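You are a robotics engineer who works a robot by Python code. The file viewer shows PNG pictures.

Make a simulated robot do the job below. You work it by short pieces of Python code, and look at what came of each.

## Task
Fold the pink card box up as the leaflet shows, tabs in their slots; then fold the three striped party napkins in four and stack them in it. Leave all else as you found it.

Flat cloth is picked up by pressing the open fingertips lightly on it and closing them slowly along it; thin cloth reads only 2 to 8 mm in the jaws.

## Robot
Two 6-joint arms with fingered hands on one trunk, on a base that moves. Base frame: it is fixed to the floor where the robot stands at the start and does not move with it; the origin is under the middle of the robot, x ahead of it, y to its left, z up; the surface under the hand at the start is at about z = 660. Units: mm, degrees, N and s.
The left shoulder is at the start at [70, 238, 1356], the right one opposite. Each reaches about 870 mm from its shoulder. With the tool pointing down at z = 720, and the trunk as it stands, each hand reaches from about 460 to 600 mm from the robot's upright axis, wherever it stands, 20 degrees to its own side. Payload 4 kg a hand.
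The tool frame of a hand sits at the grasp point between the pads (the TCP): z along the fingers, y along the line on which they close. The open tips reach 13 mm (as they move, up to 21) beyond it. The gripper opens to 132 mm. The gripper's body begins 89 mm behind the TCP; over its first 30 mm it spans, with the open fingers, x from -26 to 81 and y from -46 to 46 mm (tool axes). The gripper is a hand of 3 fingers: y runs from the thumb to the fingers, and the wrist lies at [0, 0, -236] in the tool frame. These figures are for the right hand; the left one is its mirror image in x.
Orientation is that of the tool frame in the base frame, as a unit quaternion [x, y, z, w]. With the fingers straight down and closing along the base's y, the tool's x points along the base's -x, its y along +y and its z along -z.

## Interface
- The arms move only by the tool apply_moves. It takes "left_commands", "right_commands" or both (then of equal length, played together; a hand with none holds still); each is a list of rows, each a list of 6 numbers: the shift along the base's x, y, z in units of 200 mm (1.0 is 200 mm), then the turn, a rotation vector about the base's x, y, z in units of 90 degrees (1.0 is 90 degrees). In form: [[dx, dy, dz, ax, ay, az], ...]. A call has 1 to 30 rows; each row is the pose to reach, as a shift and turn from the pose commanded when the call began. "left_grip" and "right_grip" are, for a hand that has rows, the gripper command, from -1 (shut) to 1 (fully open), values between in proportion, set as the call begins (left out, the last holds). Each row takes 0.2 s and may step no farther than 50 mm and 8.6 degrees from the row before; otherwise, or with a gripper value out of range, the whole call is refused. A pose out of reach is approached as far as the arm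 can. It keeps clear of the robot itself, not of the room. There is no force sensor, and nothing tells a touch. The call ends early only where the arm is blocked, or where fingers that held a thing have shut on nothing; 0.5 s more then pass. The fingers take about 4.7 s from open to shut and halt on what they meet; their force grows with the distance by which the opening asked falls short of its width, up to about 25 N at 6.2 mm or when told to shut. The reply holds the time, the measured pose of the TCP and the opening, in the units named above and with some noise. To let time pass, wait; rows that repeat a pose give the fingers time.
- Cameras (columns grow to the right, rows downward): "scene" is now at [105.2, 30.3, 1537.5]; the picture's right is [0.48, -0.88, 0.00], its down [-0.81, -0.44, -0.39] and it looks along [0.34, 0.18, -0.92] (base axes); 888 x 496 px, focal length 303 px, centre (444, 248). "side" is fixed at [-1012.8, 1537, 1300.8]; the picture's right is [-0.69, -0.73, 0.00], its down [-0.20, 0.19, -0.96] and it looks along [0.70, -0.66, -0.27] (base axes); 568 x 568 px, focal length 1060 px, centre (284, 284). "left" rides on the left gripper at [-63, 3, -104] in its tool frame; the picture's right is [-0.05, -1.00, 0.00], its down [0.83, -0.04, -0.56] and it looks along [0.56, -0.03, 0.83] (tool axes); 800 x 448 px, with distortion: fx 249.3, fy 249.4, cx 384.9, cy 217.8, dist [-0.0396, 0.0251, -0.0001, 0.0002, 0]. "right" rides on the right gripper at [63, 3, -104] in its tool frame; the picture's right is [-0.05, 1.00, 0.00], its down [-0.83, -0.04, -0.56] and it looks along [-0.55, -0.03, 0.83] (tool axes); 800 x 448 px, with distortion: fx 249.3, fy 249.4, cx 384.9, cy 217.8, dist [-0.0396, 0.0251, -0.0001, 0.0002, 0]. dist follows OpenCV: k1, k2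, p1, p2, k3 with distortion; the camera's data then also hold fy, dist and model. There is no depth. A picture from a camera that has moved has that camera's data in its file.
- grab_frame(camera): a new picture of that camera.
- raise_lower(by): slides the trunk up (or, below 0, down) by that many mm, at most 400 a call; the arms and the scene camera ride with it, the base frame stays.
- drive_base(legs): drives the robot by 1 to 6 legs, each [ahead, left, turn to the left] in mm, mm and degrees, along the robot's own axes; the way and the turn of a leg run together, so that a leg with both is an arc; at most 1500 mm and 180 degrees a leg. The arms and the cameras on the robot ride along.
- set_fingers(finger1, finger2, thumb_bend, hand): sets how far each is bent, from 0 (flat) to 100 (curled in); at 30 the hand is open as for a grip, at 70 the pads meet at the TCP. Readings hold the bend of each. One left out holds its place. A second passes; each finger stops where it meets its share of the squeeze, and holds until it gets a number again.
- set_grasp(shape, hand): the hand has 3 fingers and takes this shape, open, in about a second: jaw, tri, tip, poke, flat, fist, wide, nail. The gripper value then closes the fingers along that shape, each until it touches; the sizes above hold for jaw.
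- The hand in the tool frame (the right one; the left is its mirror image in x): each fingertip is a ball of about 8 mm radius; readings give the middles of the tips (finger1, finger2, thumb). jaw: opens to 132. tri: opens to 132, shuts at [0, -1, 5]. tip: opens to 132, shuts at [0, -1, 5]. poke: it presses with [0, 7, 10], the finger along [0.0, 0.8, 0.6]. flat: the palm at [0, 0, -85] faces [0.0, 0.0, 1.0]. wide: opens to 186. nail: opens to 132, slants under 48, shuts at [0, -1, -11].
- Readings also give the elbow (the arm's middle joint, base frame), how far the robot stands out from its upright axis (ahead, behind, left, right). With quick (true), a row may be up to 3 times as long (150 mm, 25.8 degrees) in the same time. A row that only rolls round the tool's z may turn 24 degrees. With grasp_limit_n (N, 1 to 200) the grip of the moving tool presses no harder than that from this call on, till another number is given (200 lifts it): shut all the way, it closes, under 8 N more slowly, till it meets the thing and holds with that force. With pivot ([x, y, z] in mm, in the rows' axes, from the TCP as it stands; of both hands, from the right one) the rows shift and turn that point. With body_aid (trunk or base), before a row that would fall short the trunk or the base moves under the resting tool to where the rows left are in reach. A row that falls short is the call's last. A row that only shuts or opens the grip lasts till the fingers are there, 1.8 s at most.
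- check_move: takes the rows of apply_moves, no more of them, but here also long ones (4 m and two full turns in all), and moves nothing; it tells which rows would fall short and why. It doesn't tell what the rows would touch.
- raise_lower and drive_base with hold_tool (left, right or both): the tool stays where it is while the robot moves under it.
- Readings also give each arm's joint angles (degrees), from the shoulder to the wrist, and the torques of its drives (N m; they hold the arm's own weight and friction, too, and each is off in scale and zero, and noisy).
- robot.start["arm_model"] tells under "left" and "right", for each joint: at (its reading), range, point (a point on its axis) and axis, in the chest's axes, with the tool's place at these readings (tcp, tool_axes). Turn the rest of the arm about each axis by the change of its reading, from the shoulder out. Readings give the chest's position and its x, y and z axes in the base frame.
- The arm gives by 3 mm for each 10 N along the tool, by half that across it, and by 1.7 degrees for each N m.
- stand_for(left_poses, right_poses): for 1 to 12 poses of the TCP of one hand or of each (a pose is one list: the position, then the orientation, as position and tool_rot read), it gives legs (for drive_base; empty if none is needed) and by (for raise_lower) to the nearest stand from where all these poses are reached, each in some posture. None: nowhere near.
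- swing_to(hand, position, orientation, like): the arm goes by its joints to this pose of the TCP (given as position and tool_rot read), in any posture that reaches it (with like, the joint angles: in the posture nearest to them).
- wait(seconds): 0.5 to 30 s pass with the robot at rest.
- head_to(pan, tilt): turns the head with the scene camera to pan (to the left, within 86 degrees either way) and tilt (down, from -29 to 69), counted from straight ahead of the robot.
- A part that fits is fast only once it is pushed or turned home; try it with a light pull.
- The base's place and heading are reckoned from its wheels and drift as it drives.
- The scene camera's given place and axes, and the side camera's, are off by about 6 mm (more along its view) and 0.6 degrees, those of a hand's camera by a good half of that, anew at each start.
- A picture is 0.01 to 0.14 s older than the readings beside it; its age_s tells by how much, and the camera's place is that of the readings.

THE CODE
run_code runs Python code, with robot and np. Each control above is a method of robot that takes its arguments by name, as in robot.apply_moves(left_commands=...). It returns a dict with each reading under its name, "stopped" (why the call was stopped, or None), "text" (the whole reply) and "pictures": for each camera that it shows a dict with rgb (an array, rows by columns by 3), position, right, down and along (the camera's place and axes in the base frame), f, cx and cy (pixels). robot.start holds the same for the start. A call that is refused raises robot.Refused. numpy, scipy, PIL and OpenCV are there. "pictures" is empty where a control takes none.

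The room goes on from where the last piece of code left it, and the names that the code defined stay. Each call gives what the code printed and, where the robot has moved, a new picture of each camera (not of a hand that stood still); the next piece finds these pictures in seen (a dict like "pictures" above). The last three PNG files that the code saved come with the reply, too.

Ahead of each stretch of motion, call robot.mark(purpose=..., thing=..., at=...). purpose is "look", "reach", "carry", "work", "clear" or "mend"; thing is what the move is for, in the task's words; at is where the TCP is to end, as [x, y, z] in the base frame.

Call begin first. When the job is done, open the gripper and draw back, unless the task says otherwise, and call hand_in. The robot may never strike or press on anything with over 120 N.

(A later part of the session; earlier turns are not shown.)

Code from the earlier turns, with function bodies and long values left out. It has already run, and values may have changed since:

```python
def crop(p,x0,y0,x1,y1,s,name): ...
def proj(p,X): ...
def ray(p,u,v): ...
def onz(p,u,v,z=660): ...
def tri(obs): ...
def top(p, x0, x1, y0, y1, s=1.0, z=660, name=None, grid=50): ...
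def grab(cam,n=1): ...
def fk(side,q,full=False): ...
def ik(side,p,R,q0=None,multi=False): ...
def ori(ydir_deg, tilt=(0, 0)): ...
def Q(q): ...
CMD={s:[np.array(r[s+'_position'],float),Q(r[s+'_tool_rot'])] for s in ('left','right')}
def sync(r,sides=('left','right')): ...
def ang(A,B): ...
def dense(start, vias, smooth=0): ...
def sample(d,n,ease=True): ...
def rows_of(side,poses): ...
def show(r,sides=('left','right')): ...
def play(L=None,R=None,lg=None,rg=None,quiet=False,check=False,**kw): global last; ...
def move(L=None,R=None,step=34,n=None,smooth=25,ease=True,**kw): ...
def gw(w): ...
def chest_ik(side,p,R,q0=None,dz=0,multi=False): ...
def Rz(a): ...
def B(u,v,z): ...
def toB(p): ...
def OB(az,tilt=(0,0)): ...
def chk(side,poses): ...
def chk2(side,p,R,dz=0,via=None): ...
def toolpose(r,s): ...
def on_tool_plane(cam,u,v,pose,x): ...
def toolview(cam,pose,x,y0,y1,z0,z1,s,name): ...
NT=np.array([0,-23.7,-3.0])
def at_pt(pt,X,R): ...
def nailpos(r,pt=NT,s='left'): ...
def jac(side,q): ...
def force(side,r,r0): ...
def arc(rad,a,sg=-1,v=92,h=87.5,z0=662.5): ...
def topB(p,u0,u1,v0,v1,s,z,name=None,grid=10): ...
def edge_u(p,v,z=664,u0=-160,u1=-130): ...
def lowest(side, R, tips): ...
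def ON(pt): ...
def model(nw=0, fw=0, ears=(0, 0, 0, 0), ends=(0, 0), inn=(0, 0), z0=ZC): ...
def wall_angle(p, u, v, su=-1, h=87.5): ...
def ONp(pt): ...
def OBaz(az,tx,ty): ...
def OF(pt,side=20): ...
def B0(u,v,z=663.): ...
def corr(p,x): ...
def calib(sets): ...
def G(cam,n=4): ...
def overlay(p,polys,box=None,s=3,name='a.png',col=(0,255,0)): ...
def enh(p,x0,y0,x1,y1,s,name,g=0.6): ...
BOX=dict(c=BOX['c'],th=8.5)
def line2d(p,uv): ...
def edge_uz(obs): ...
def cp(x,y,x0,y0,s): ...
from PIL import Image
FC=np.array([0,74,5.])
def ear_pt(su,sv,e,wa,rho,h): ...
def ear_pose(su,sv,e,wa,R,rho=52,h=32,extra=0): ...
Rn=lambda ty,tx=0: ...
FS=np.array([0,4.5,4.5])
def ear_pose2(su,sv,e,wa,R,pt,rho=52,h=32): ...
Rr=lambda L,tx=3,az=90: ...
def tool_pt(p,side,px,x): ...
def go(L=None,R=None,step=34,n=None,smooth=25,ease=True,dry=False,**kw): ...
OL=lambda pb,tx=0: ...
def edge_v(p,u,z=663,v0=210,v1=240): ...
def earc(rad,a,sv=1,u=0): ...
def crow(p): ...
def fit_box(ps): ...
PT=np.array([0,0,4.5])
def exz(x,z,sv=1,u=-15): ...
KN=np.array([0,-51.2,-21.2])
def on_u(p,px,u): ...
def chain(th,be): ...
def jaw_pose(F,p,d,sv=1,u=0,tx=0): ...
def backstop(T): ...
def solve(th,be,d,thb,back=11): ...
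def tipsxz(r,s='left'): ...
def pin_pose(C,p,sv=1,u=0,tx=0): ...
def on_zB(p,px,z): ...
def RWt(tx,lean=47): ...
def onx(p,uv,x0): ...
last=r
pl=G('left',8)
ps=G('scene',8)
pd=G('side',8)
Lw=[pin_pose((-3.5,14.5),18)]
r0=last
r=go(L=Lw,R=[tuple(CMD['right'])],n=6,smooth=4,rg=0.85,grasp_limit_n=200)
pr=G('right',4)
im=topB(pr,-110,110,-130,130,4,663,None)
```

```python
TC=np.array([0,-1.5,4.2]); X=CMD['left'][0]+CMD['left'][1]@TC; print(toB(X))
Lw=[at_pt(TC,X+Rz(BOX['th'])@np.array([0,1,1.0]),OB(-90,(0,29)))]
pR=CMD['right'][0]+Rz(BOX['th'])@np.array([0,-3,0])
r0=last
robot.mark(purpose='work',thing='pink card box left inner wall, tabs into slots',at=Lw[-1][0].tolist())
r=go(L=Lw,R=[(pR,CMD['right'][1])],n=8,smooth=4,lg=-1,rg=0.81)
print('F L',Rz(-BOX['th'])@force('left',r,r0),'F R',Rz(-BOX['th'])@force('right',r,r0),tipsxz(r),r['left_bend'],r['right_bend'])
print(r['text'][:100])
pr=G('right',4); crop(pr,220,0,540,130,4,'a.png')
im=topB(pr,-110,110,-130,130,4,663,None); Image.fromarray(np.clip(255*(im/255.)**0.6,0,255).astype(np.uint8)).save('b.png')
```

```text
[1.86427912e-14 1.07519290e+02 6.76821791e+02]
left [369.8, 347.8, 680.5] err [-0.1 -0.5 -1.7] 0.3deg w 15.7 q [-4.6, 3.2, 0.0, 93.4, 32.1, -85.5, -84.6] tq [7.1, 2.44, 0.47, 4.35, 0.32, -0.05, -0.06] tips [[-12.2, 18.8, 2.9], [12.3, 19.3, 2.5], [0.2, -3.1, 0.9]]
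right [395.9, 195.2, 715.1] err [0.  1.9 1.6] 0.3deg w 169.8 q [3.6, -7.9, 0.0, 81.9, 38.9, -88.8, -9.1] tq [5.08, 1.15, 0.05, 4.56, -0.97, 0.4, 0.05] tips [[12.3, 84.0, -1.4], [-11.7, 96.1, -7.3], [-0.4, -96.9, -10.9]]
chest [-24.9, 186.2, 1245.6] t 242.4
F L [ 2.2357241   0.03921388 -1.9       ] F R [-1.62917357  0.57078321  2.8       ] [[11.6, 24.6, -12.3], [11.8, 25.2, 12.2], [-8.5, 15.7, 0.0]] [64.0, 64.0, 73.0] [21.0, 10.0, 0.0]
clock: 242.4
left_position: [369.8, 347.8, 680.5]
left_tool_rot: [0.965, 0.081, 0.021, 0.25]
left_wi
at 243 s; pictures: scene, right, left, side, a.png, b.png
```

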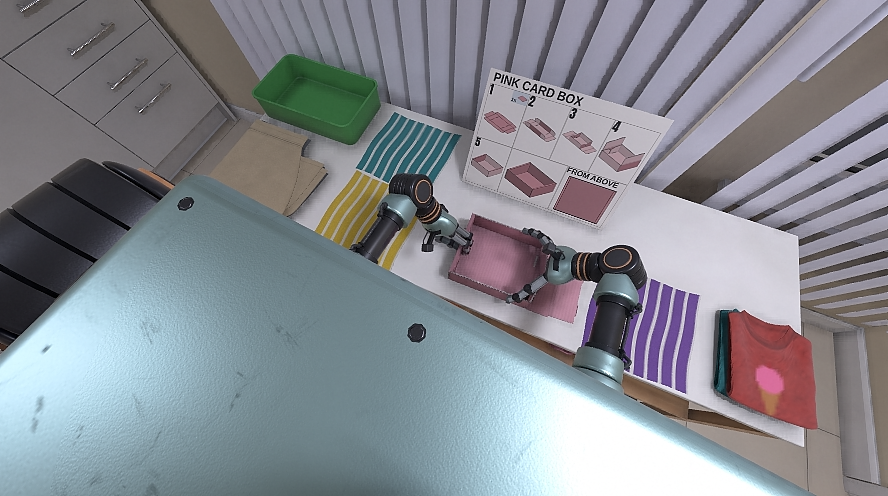

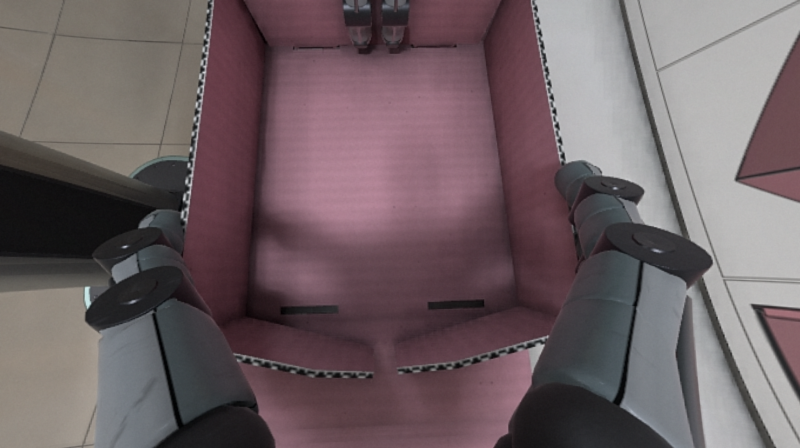

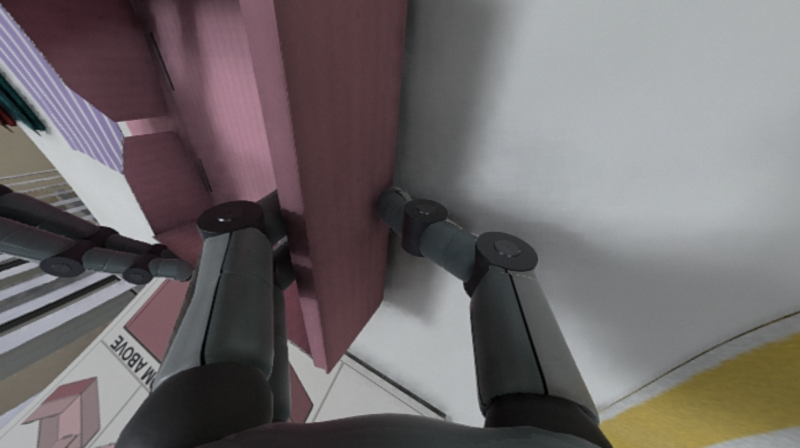

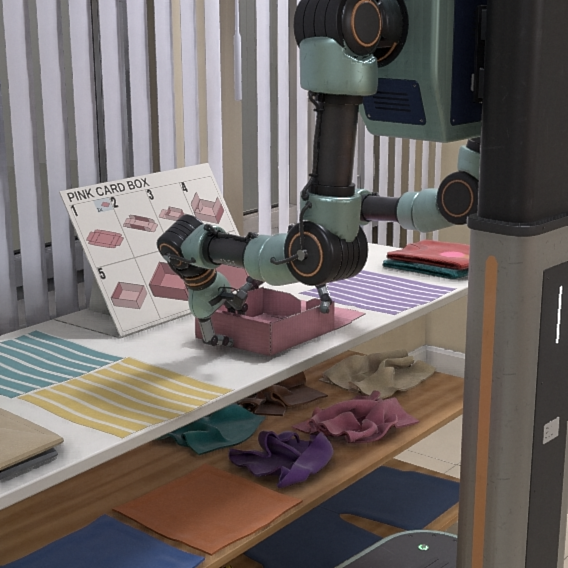

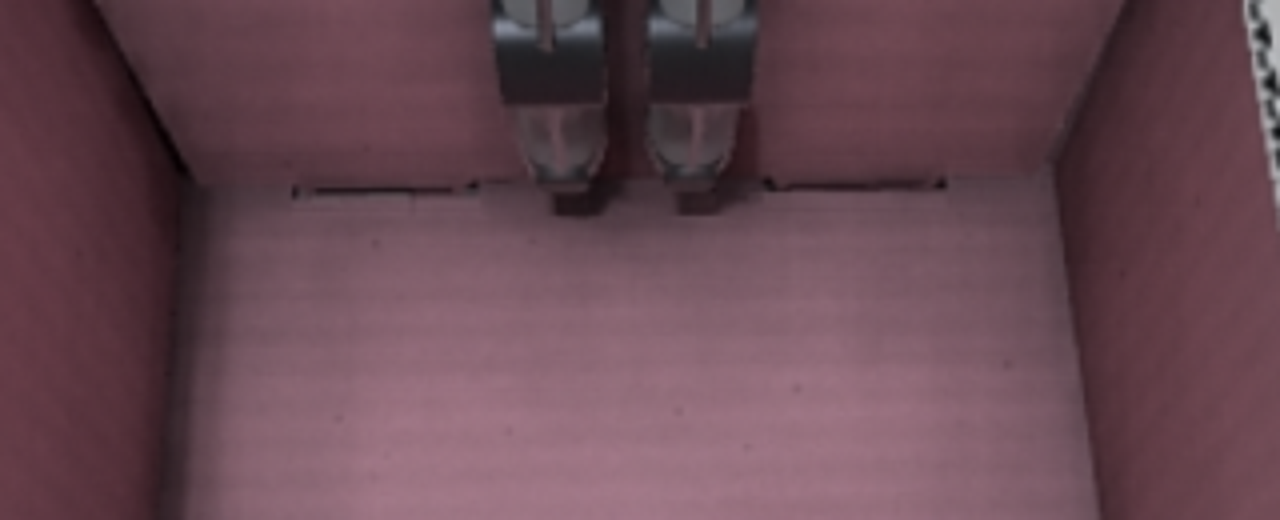

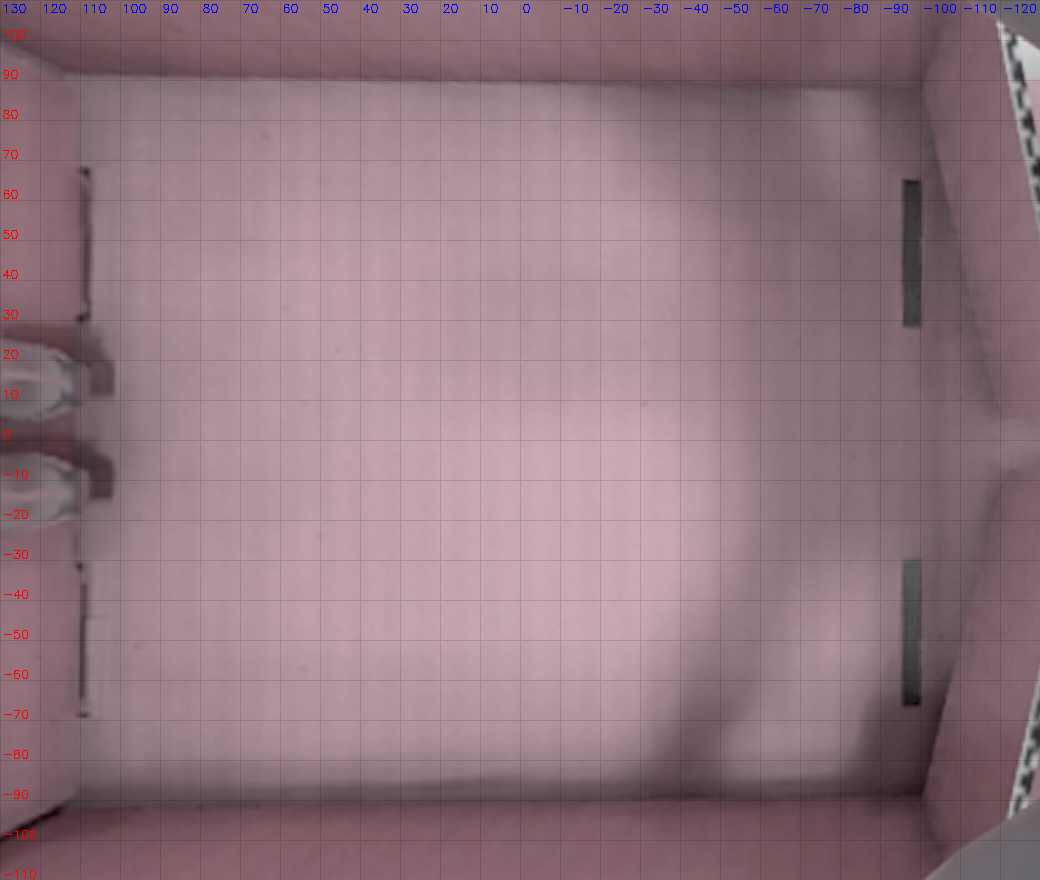

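```python
print('click' in r['text'].lower(), r['text'][-300:])
P,R=toolpose(r,'left'); TC=np.array([0,8.0,2.0]); X=P+R@TC; print(toB(X))
Lw=[at_pt(TC,X+Rz(BOX['th'])@np.array([0,-1.5,-4.0]),OB(-90,(0,24))),at_pt(TC,X+Rz(BOX['th'])@np.array([0,-1.5,-11.0]),OB(-90,(0,17)))]
pR=CMD['right'][0]+Rz(BOX['th'])@np.array([0,2,0])
r0=last
robot.mark(purpose='work',thing='pink card box left inner wall, press tabs home',at=Lw[-1][0].tolist())
r=go(L=Lw,R=[(pR,CMD['right'][1])],n=7,smooth=4)
print('F L',Rz(-BOX['th'])@force('left',r,r0),'F R',Rz(-BOX['th'])@force('right',r,r0),tipsxz(r),r['left_bend'],r['right_bend'])
print('click' in r['text'].lower())
pr=G('right',6); crop(pr,220,0,540,130,4,'a.png')
im=topB(pr,-110,110,-130,130,4,663,None); Image.fromarray(np.clip(255*(im/255.)**0.6,0,255).astype(np.uint8)).save('b.png')
pd=G('side',6); crop(pd,185,280,380,365,6,'c.png')
```

```text
False 80.0, -160.0]
trunk travel left (down, up): [-691.0, 249.0]
robot x, y, heading: [-25.2, 184.9, 2.8]
stands out: [530.0, 240.0, 310.0, 300.0]
chest position: [-24.9, 186.2, 1245.6]
chest axes: [[0.9988, 0.0493, -0.0012], [-0.0493, 0.9988, -0.0006], [0.0012, 0.0007, 1.0]]
head pan, tilt: [28.5, 67.2]
[-1.37069499e-01  1.00800251e+02  6.82635973e+02]
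left [370.2, 346.8, 675.3] err [0.2 0.2 4.1] 0.5deg w 12.7 q [-3.7, -4.7, 0.0, 94.7, 12.5, -88.9, -83.7] tq [4.65, 0.31, 0.5, 2.07, -0.41, 0.22, 0.01] tips [[-11.7, 18.2, 3.2], [11.6, 18.3, 3.2], [-0.4, -2.7, 2.0]]
right [394.6, 195.7, 714.3] err [-0.9  0.4  0.8] 0.4deg w 169.3 q [3.9, -8.1, 0.0, 81.4, 38.6, -88.9, -9.2] tq [6.51, -1.29, 0.16, 5.06, 0.0, 0.33, 0.07] tips [[12.4, 84.8, -2.2], [-11.4, 96.1, -9.0], [0.5, -94.3, -9.0]]
chest [-26.5, 185.1, 1245.8] t 244.5
F L [-0.17711333  4.48760859  8.3       ] F R [-1.35509795 -3.32471195 -2.3       ] [[13.2, 15.1, -11.5], [13.1, 15.2, 11.8], [-7.2, 10.1, -0.4]] [65.0, 65.0, 73.0] [20.0, 9.0, 0.0]
False
at 244 s; pictures: scene, left, side, a.png, b.png, c.png
```

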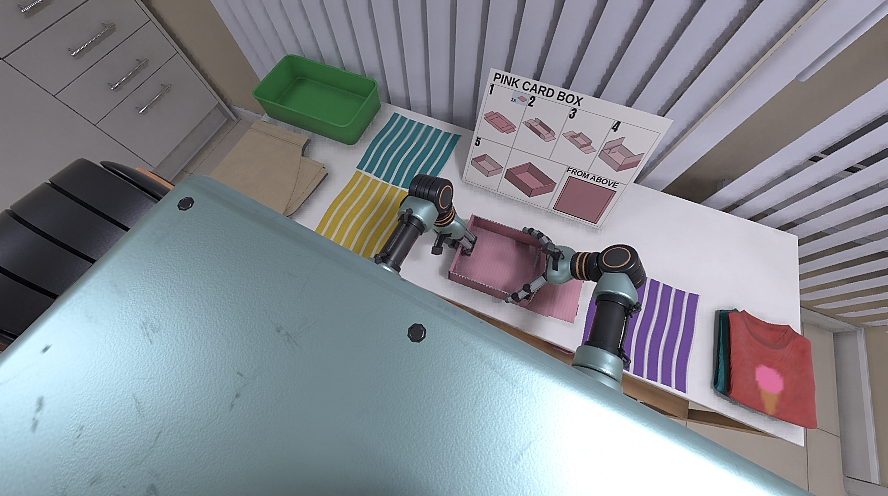

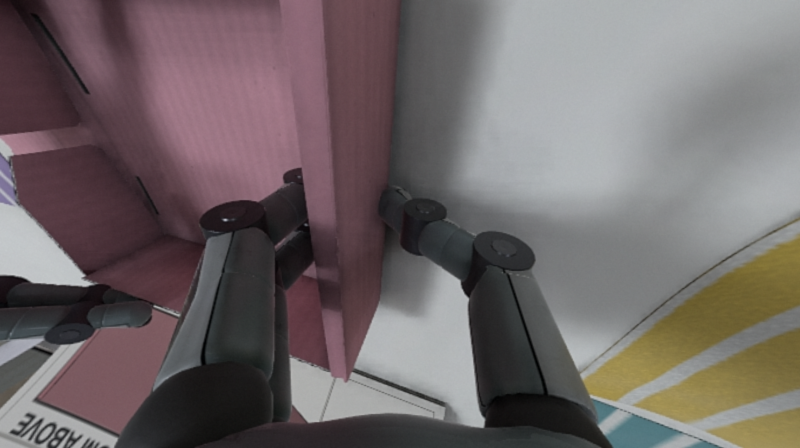

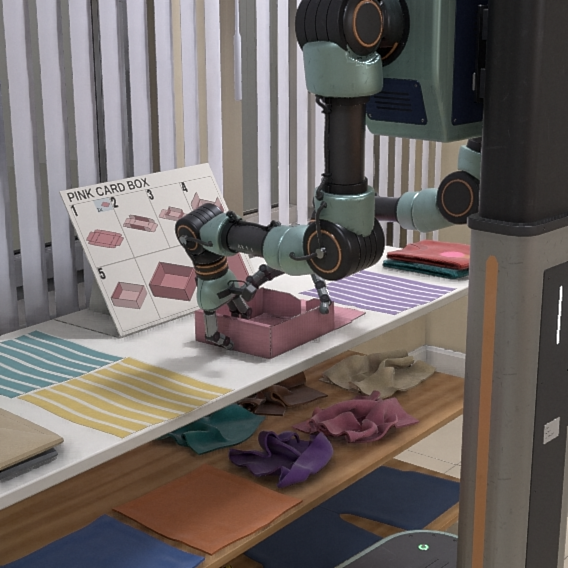

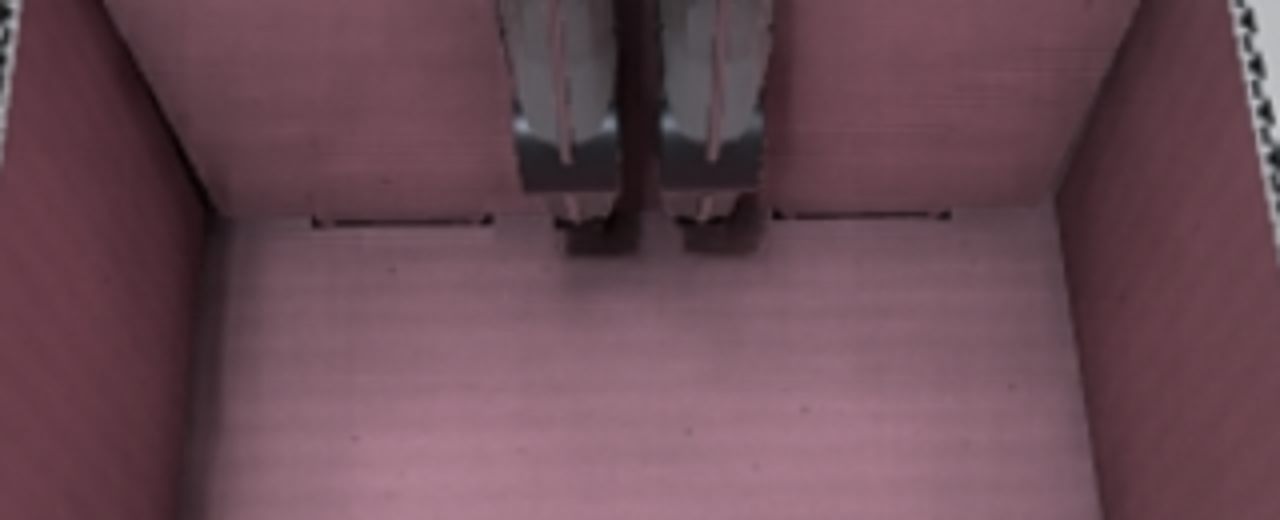

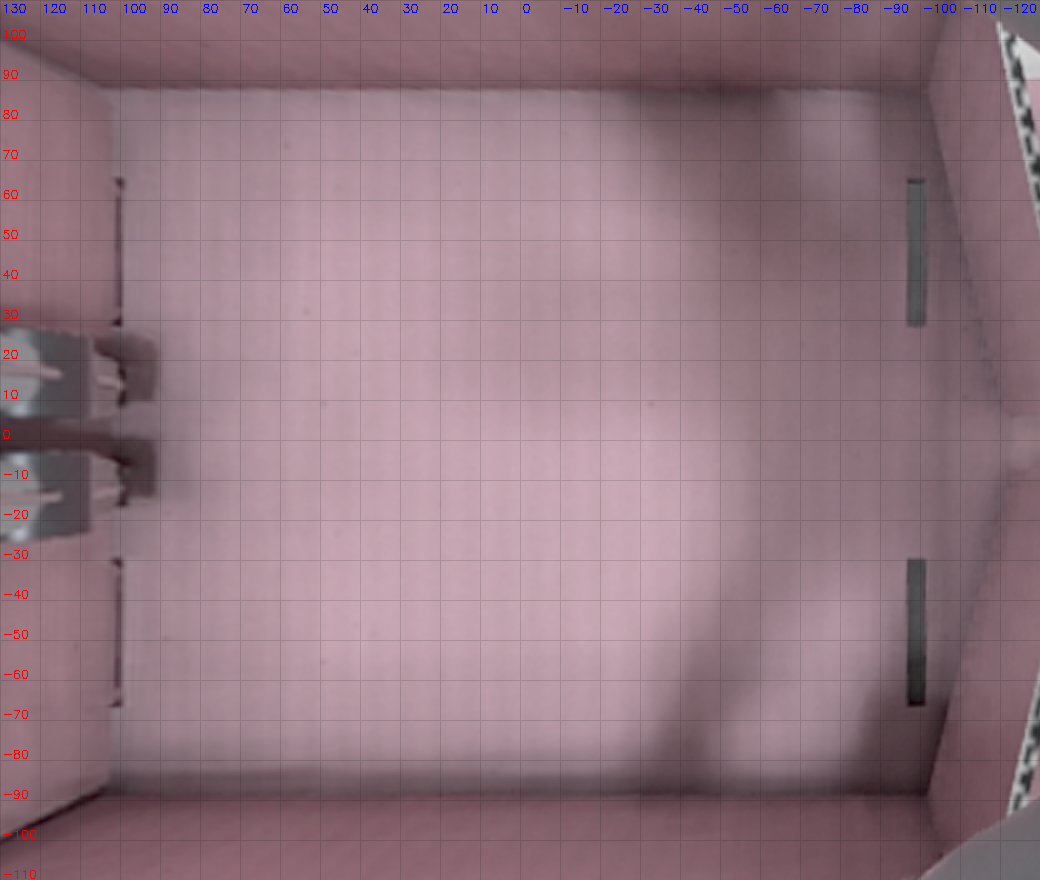

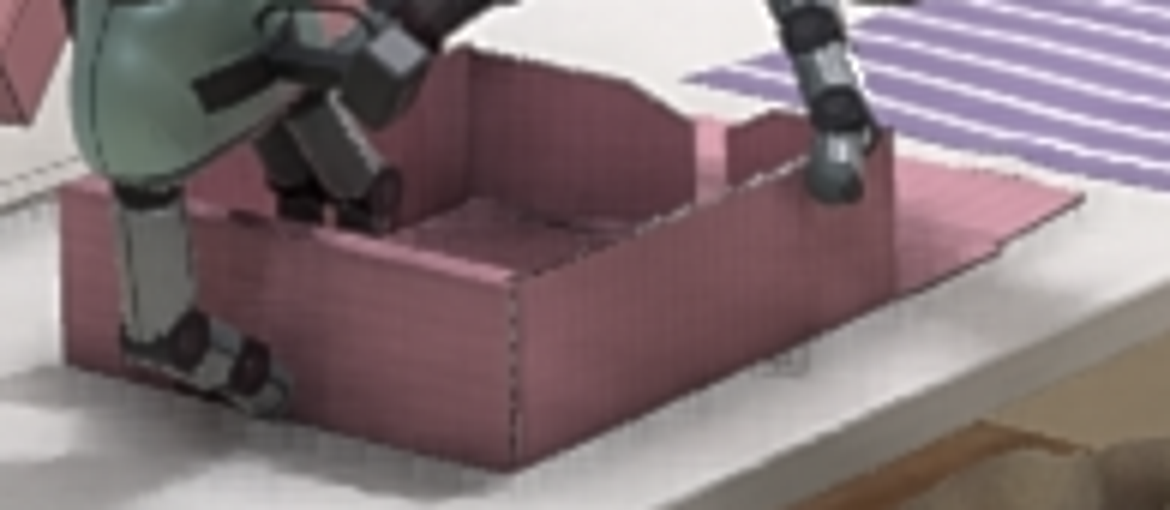

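```python
pr=G('right',16)
im=pr['rgb'][35:75,270:490].astype(float); lo,hi=np.percentile(im[...,0],[1,99.5]); im=np.clip((im[...,0]-lo)/(hi-lo),0,1)**1.5*255
im2=pr['rgb'][290:330,270:490].astype(float); lo,hi=np.percentile(im2[...,0],[1,99.5]); im2=np.clip((im2[...,0]-lo)/(hi-lo),0,1)**1.5*255
Image.fromarray(np.vstack([im,im2]).astype(np.uint8)).resize((1540,560),Image.BICUBIC).save('a.png')
print(pr['rgb'][46:66,310:330,0].mean(1).round()); print(pr['rgb'][44:64,425:445,0].mean(1).round())
pl=G('left',8); crop(pl,240,0,440,448,3,'b.png')
pd=G('side',12); crop(pd,185,295,290,365,11,'c.png')
```

```text
[ 98.  95.  95.  94.  92.  91.  86.  81.  74.  50.  70. 102. 110. 108.
 111. 109. 106. 106. 108. 110.]
[ 98.  97.  97.  95.  94.  95.  92.  88.  80.  57.  66.  99. 102. 103.
 105. 105. 107. 108. 109. 110.]
at 244 s; pictures: a.png, b.png, c.png
```

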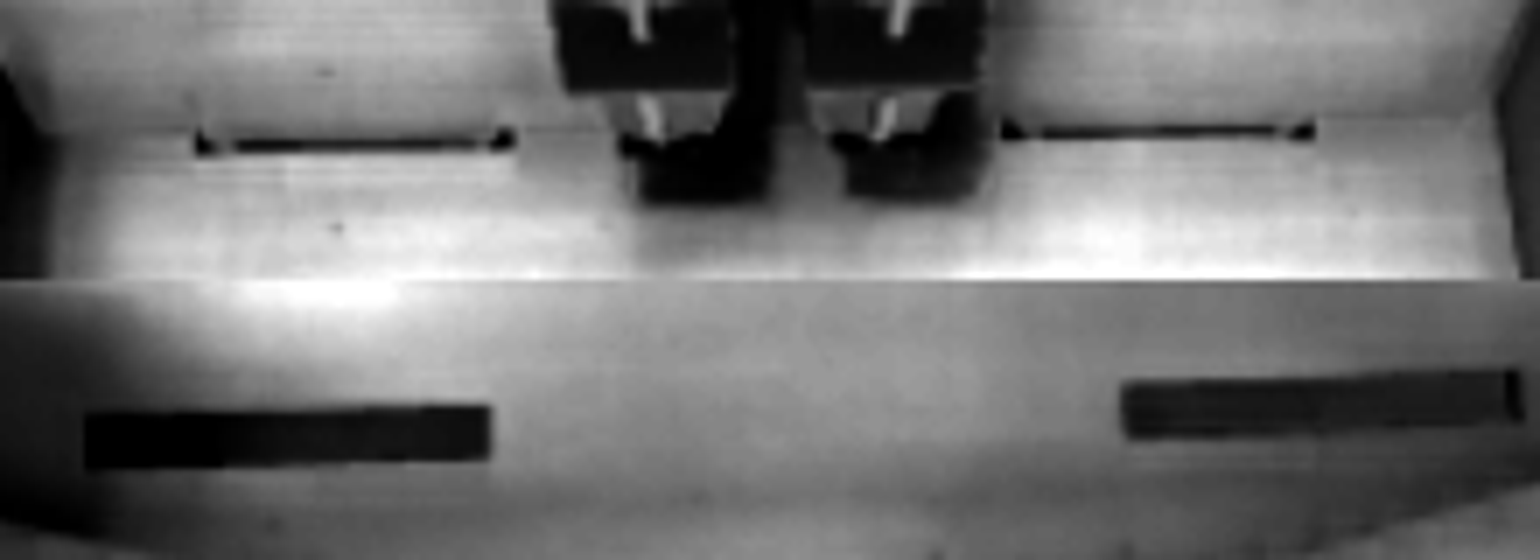

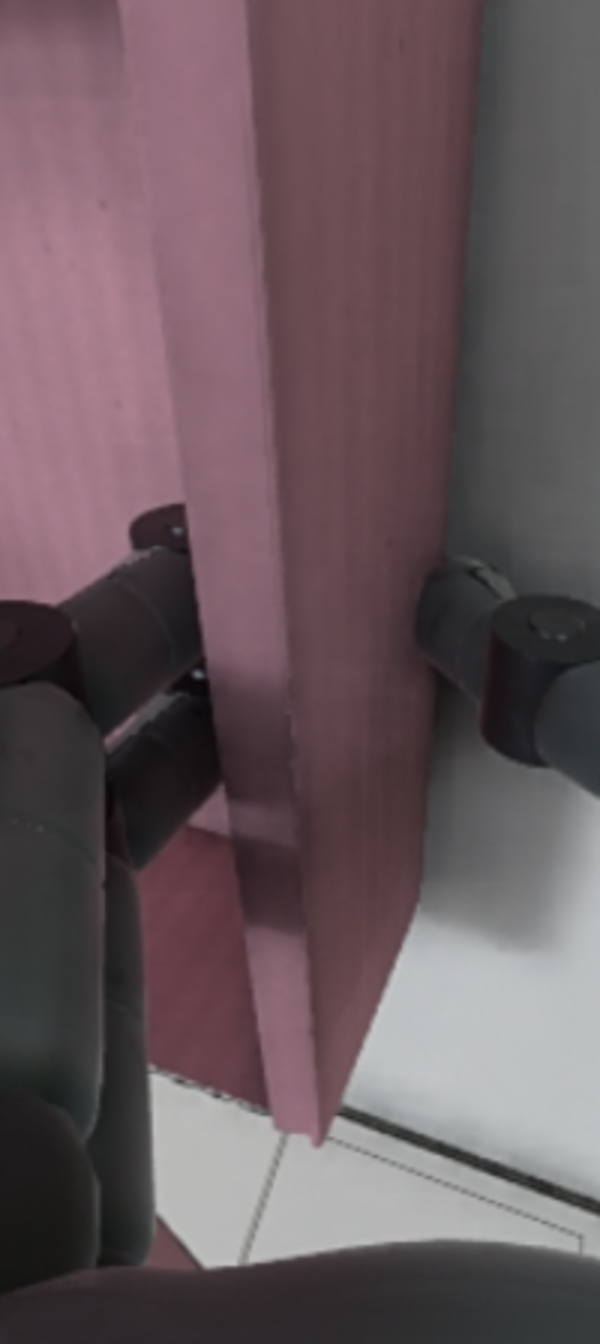

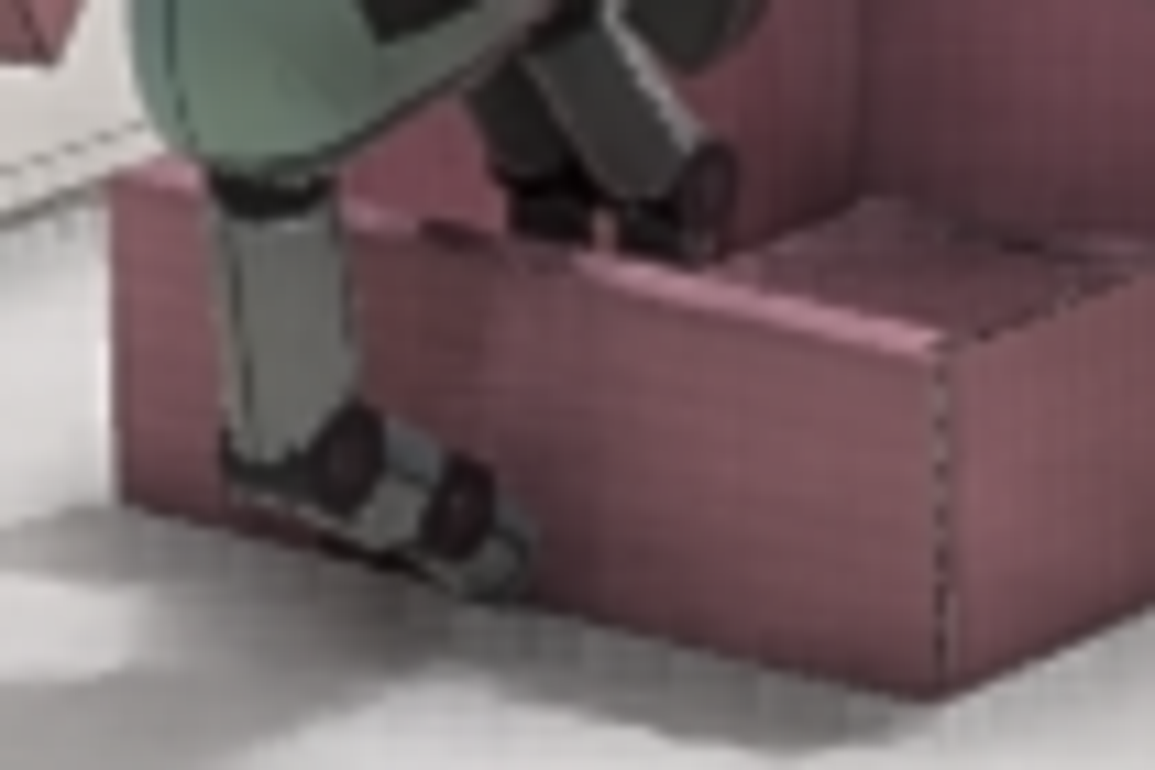

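```python
Lw=[pin_pose((0,15),17),pin_pose((1.5,25),17),jaw_pose((21,62),18,41),jaw_pose((19,74),19,41),jaw_pose((5,77),21,41)]
go(L=Lw,n=8,smooth=5,dry=True)
r0=last
robot.mark(purpose='work',thing='pink card box left end wall, press its top down',at=Lw[-1][0].tolist())
r=go(L=Lw,n=8,smooth=5,lg=gw(26))
print(tipsxz(r),r['left_bend'])
pr=G('right',8); crop(pr,220,0,540,130,4,'a.png')
pd=G('side',8); crop(pd,185,280,380,365,6,'b.png')
pl=G('left',4); crop(pl,150,0,550,448,2.5,'c.png')
```

```text
in reach, 8 rows
left [367.8, 358.0, 736.2] err [-0.6  0.8 -0.2] 0.4deg w 25.7 q [-4.3, -0.1, 0.0, 105.8, 21.2, -98.2, -79.5] tq [7.88, 0.33, 0.55, 3.84, 0.31, 0.07, -0.01] tips [[-11.9, 21.3, 5.0], [12.4, 21.2, 5.1], [0.3, -21.5, 4.5]]
chest [-24.6, 186.1, 1245.6] t 246.6
[[5.1, 76.7, -12.3], [4.9, 76.6, 12.0], [-35.1, 61.7, -0.3]] [62.0, 62.0, 62.0]
at 247 s; pictures: scene, left, side, a.png, b.png, c.png
```

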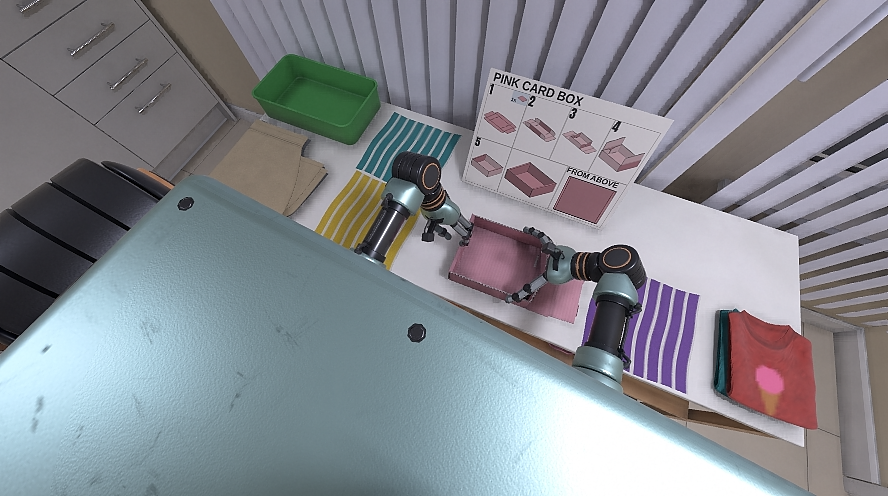

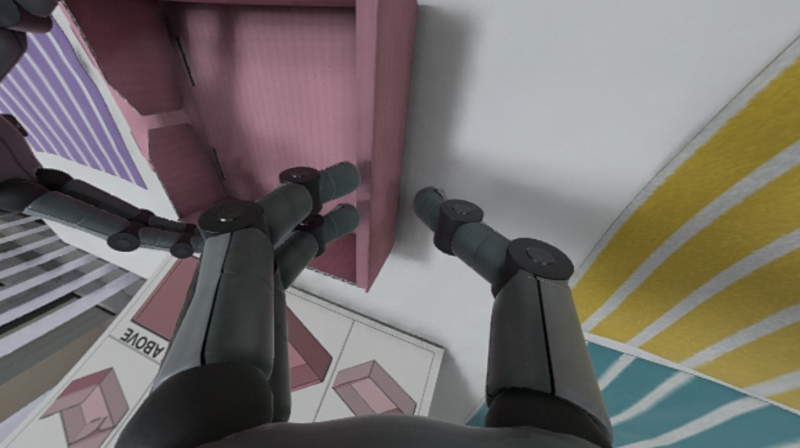

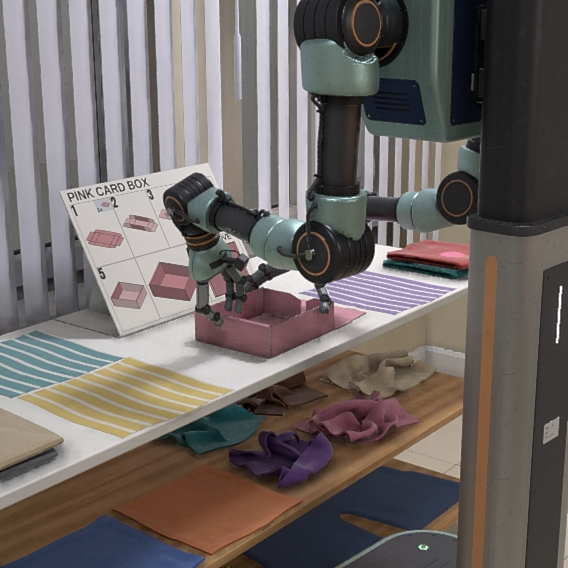

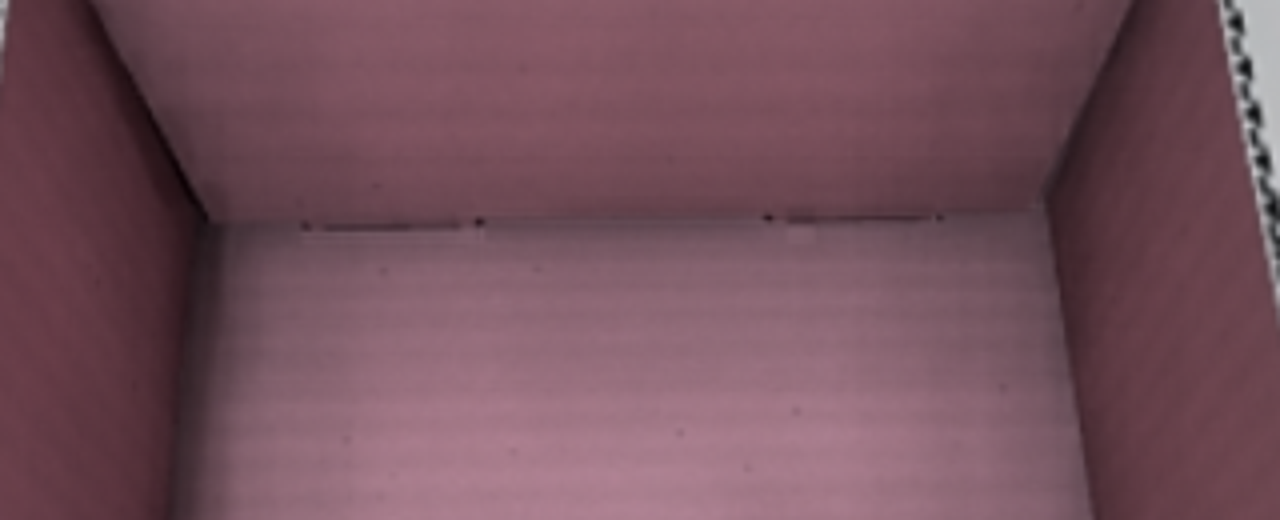

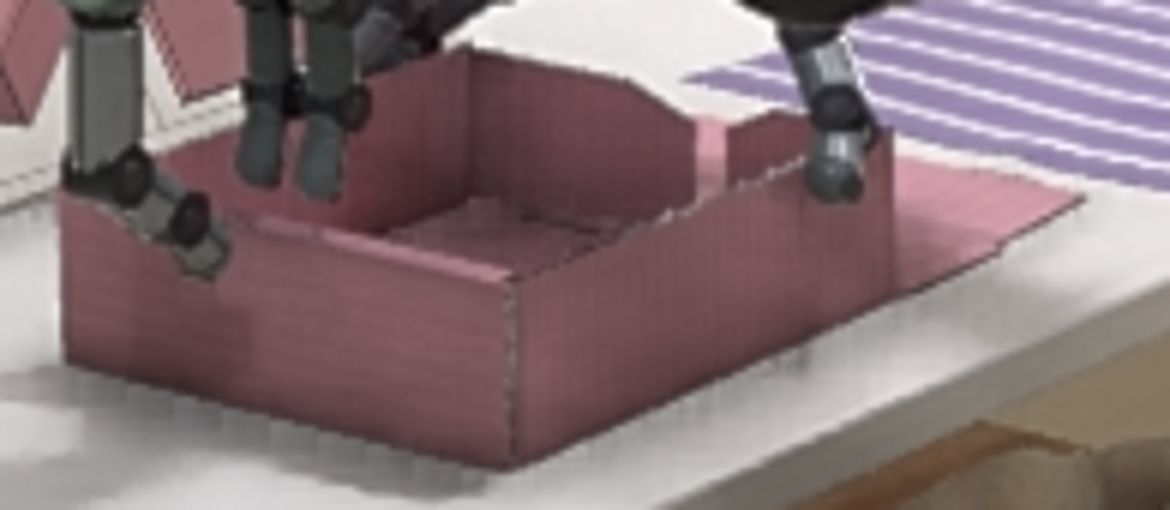

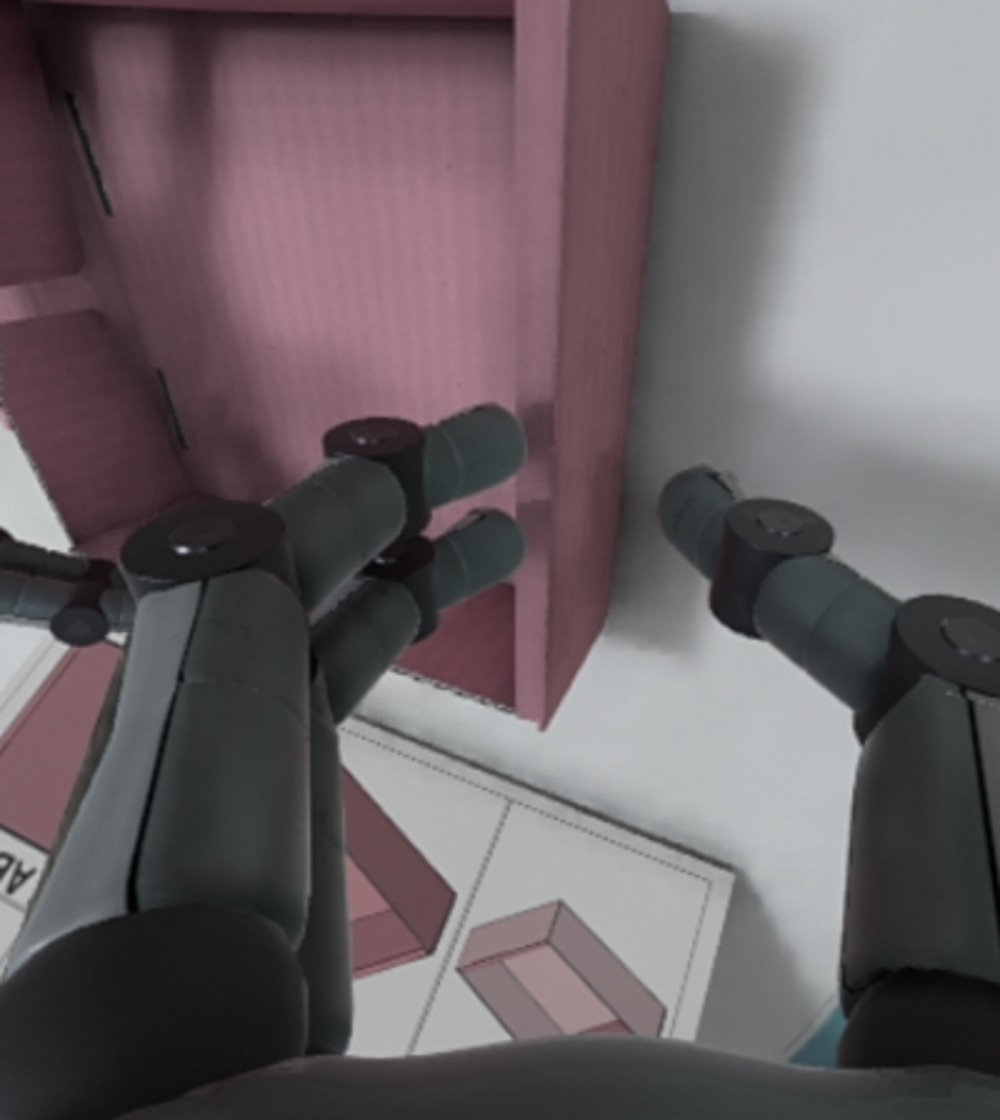

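```python
for px in [(150+515/2.5,450/2.5),(150+556/2.5,450/2.5)]:
    print([ tuple(np.round([102.5-X[1],X[2]-662.5,X[0]],1).tolist()) for X in [toB(onz(pl,px[0],px[1],z)) for z in (722,725)]])
xs=102.5-toB(onz(pl,150+535/2.5,180,724))[1]; print('strip middle x',xs)
Lw=[jaw_pose((xs+1.0,72),21,42.5),jaw_pose((xs+1.0,63.5),21,42.5)]
r0=last
robot.mark(purpose='work',thing='pink card box left end wall, press its top down',at=Lw[-1][0].tolist())
r=go(L=Lw,n=4,smooth=2)
print('F L',Rz(-BOX['th'])@force('left',r,r0),tipsxz(r),r['left_bend'])
pr=G('right',8); crop(pr,220,0,540,130,4,'a.png')
pd=G('side',8); crop(pd,185,280,380,365,6,'b.png')
print('FS',FS,'FC',FC,'KN',KN,'NT',NT,'PT',PT)
```

```text
[(5.7, 59.5, -4.3), (4.2, 62.5, -5.9)]
[(-4.0, 59.5, -6.5), (-5.2, 62.5, -8.0)]
strip middle x -0.01923639551995393
left [367.4, 362.3, 727.1] err [-0.3  0.5  4.5] 0.8deg w 26.7 q [-4.4, 1.4, 0.0, 103.9, 23.1, -96.1, -80.0] tq [4.91, 1.65, 0.46, 1.44, -0.65, 0.56, 0.05] tips [[-11.9, 21.3, 5.0], [12.4, 21.2, 5.1], [0.3, -21.5, 4.5]]
chest [-26.3, 185.6, 1245.8] t 247.9
F L [-0.68735244 -1.10342495  8.6       ] [[0.7, 67.8, -12.0], [0.6, 67.7, 12.3], [-39.3, 52.5, 0.1]] [62.0, 62.0, 62.0]
FS [0.  4.5 4.5] FC [ 0. 74.  5.] KN [  0.  -51.2 -21.2] NT [  0.  -23.7  -3. ] PT [0.  0.  4.5]
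at 248 s; pictures: scene, left, side, a.png, b.png
```

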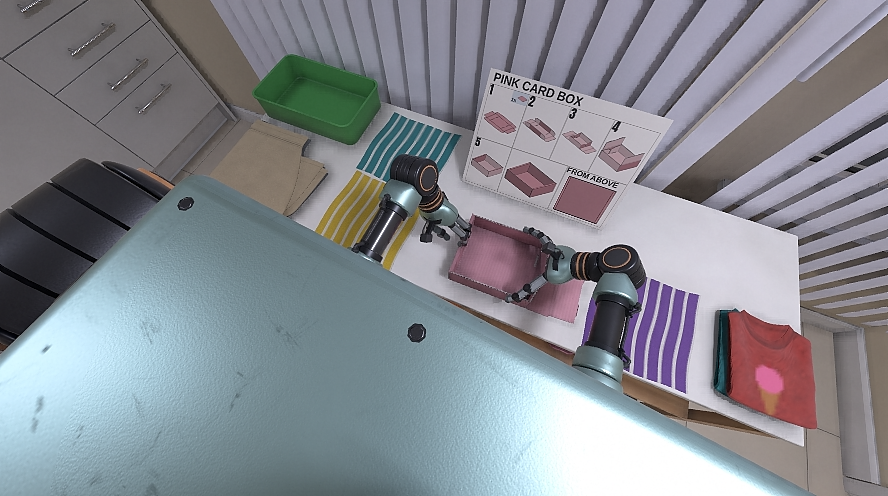

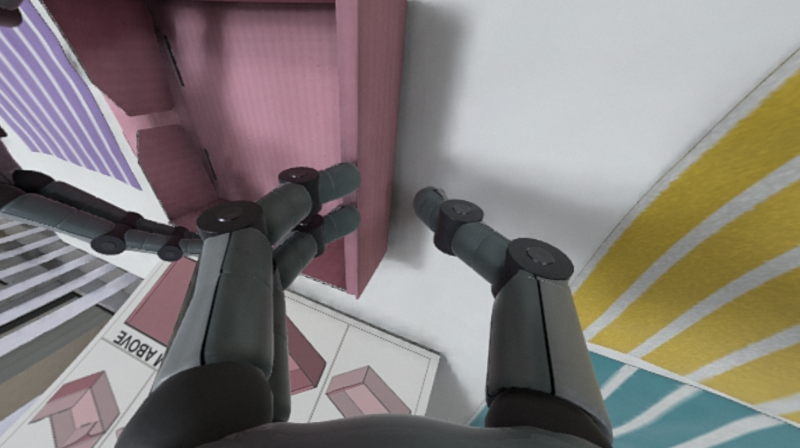

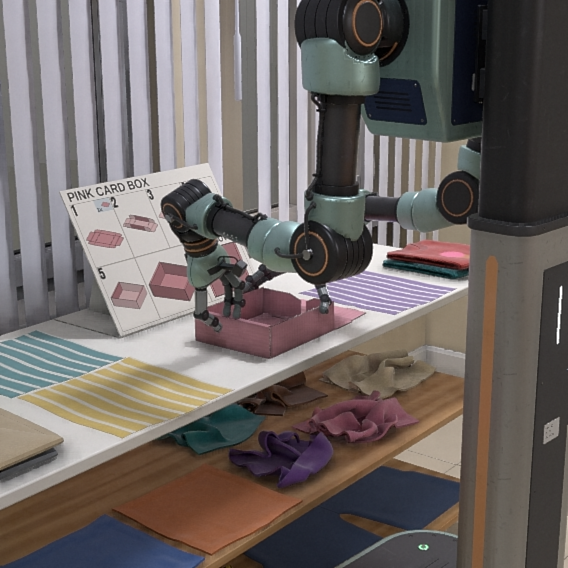

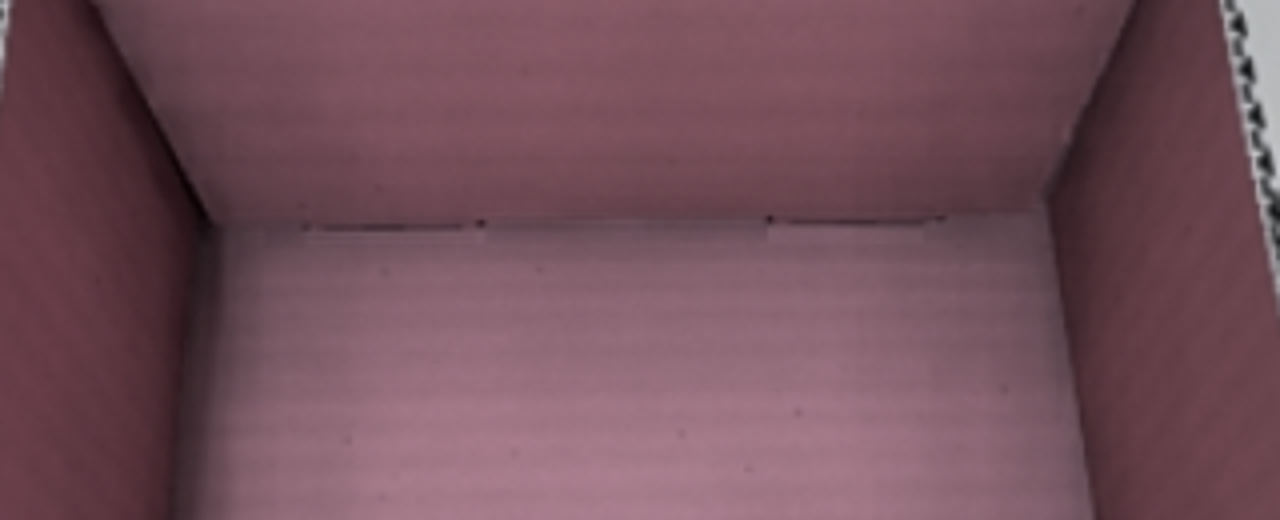

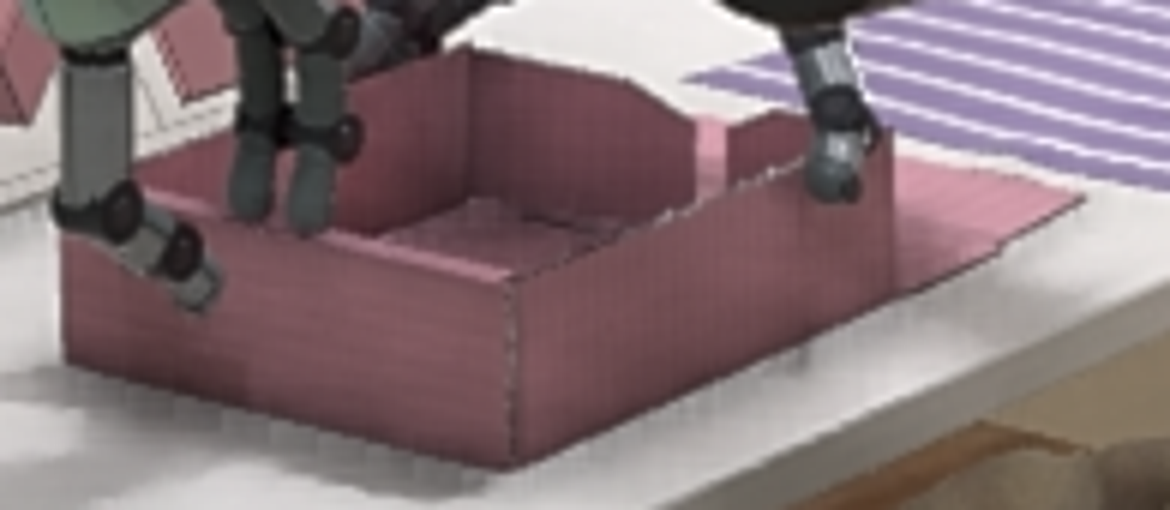

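```python
pl=G('left',2)
for nm,px,x in (('w50 f dist',(271,177),-22),('w50 f mid',(203,221),-23),('w50 t dist',(486,213),-10),('w50 t mid',(565,262),-11),('w26 f dist',(298,176),-22),('w26 f mid',(230,216),-23),('w26 t dist',(461,209),-10),('w26 t mid',(541,258),-11)):
    print(nm,tool_pt(pl,'left',px,x))
print(ang(OB(0,(0,-47)),RWt(0)), (Rz(-BOX['th'])@OB(90,(0,-30))).round(2), (Rz(-BOX['th'])@OB(45,(0,-30))).round(2))
im=topB(G('scene',6),-130,130,-280,130,3,663,'a.png')
```

```text
w50 f dist [-22.   43.5 -17.5]
w50 f mid [-23.   49.8 -48.6]
w50 t dist [-10.  -41.8 -16.6]
w50 t mid [-11.  -57.2 -45.7]
w26 f dist [-22.   34.  -15.5]
w26 f mid [-23.   44.  -45.7]
w26 t dist [-10.  -31.8 -14.3]
w26 t mid [-11.  -50.1 -44.3]
0.0 [[-1.    0.    0.  ]
 [ 0.    0.87  0.5 ]
 [ 0.    0.5  -0.87]] [[-0.71  0.71  0.  ]
 [ 0.61  0.61  0.5 ]
 [ 0.35  0.35 -0.87]]
at 248 s; pictures: a.png
```

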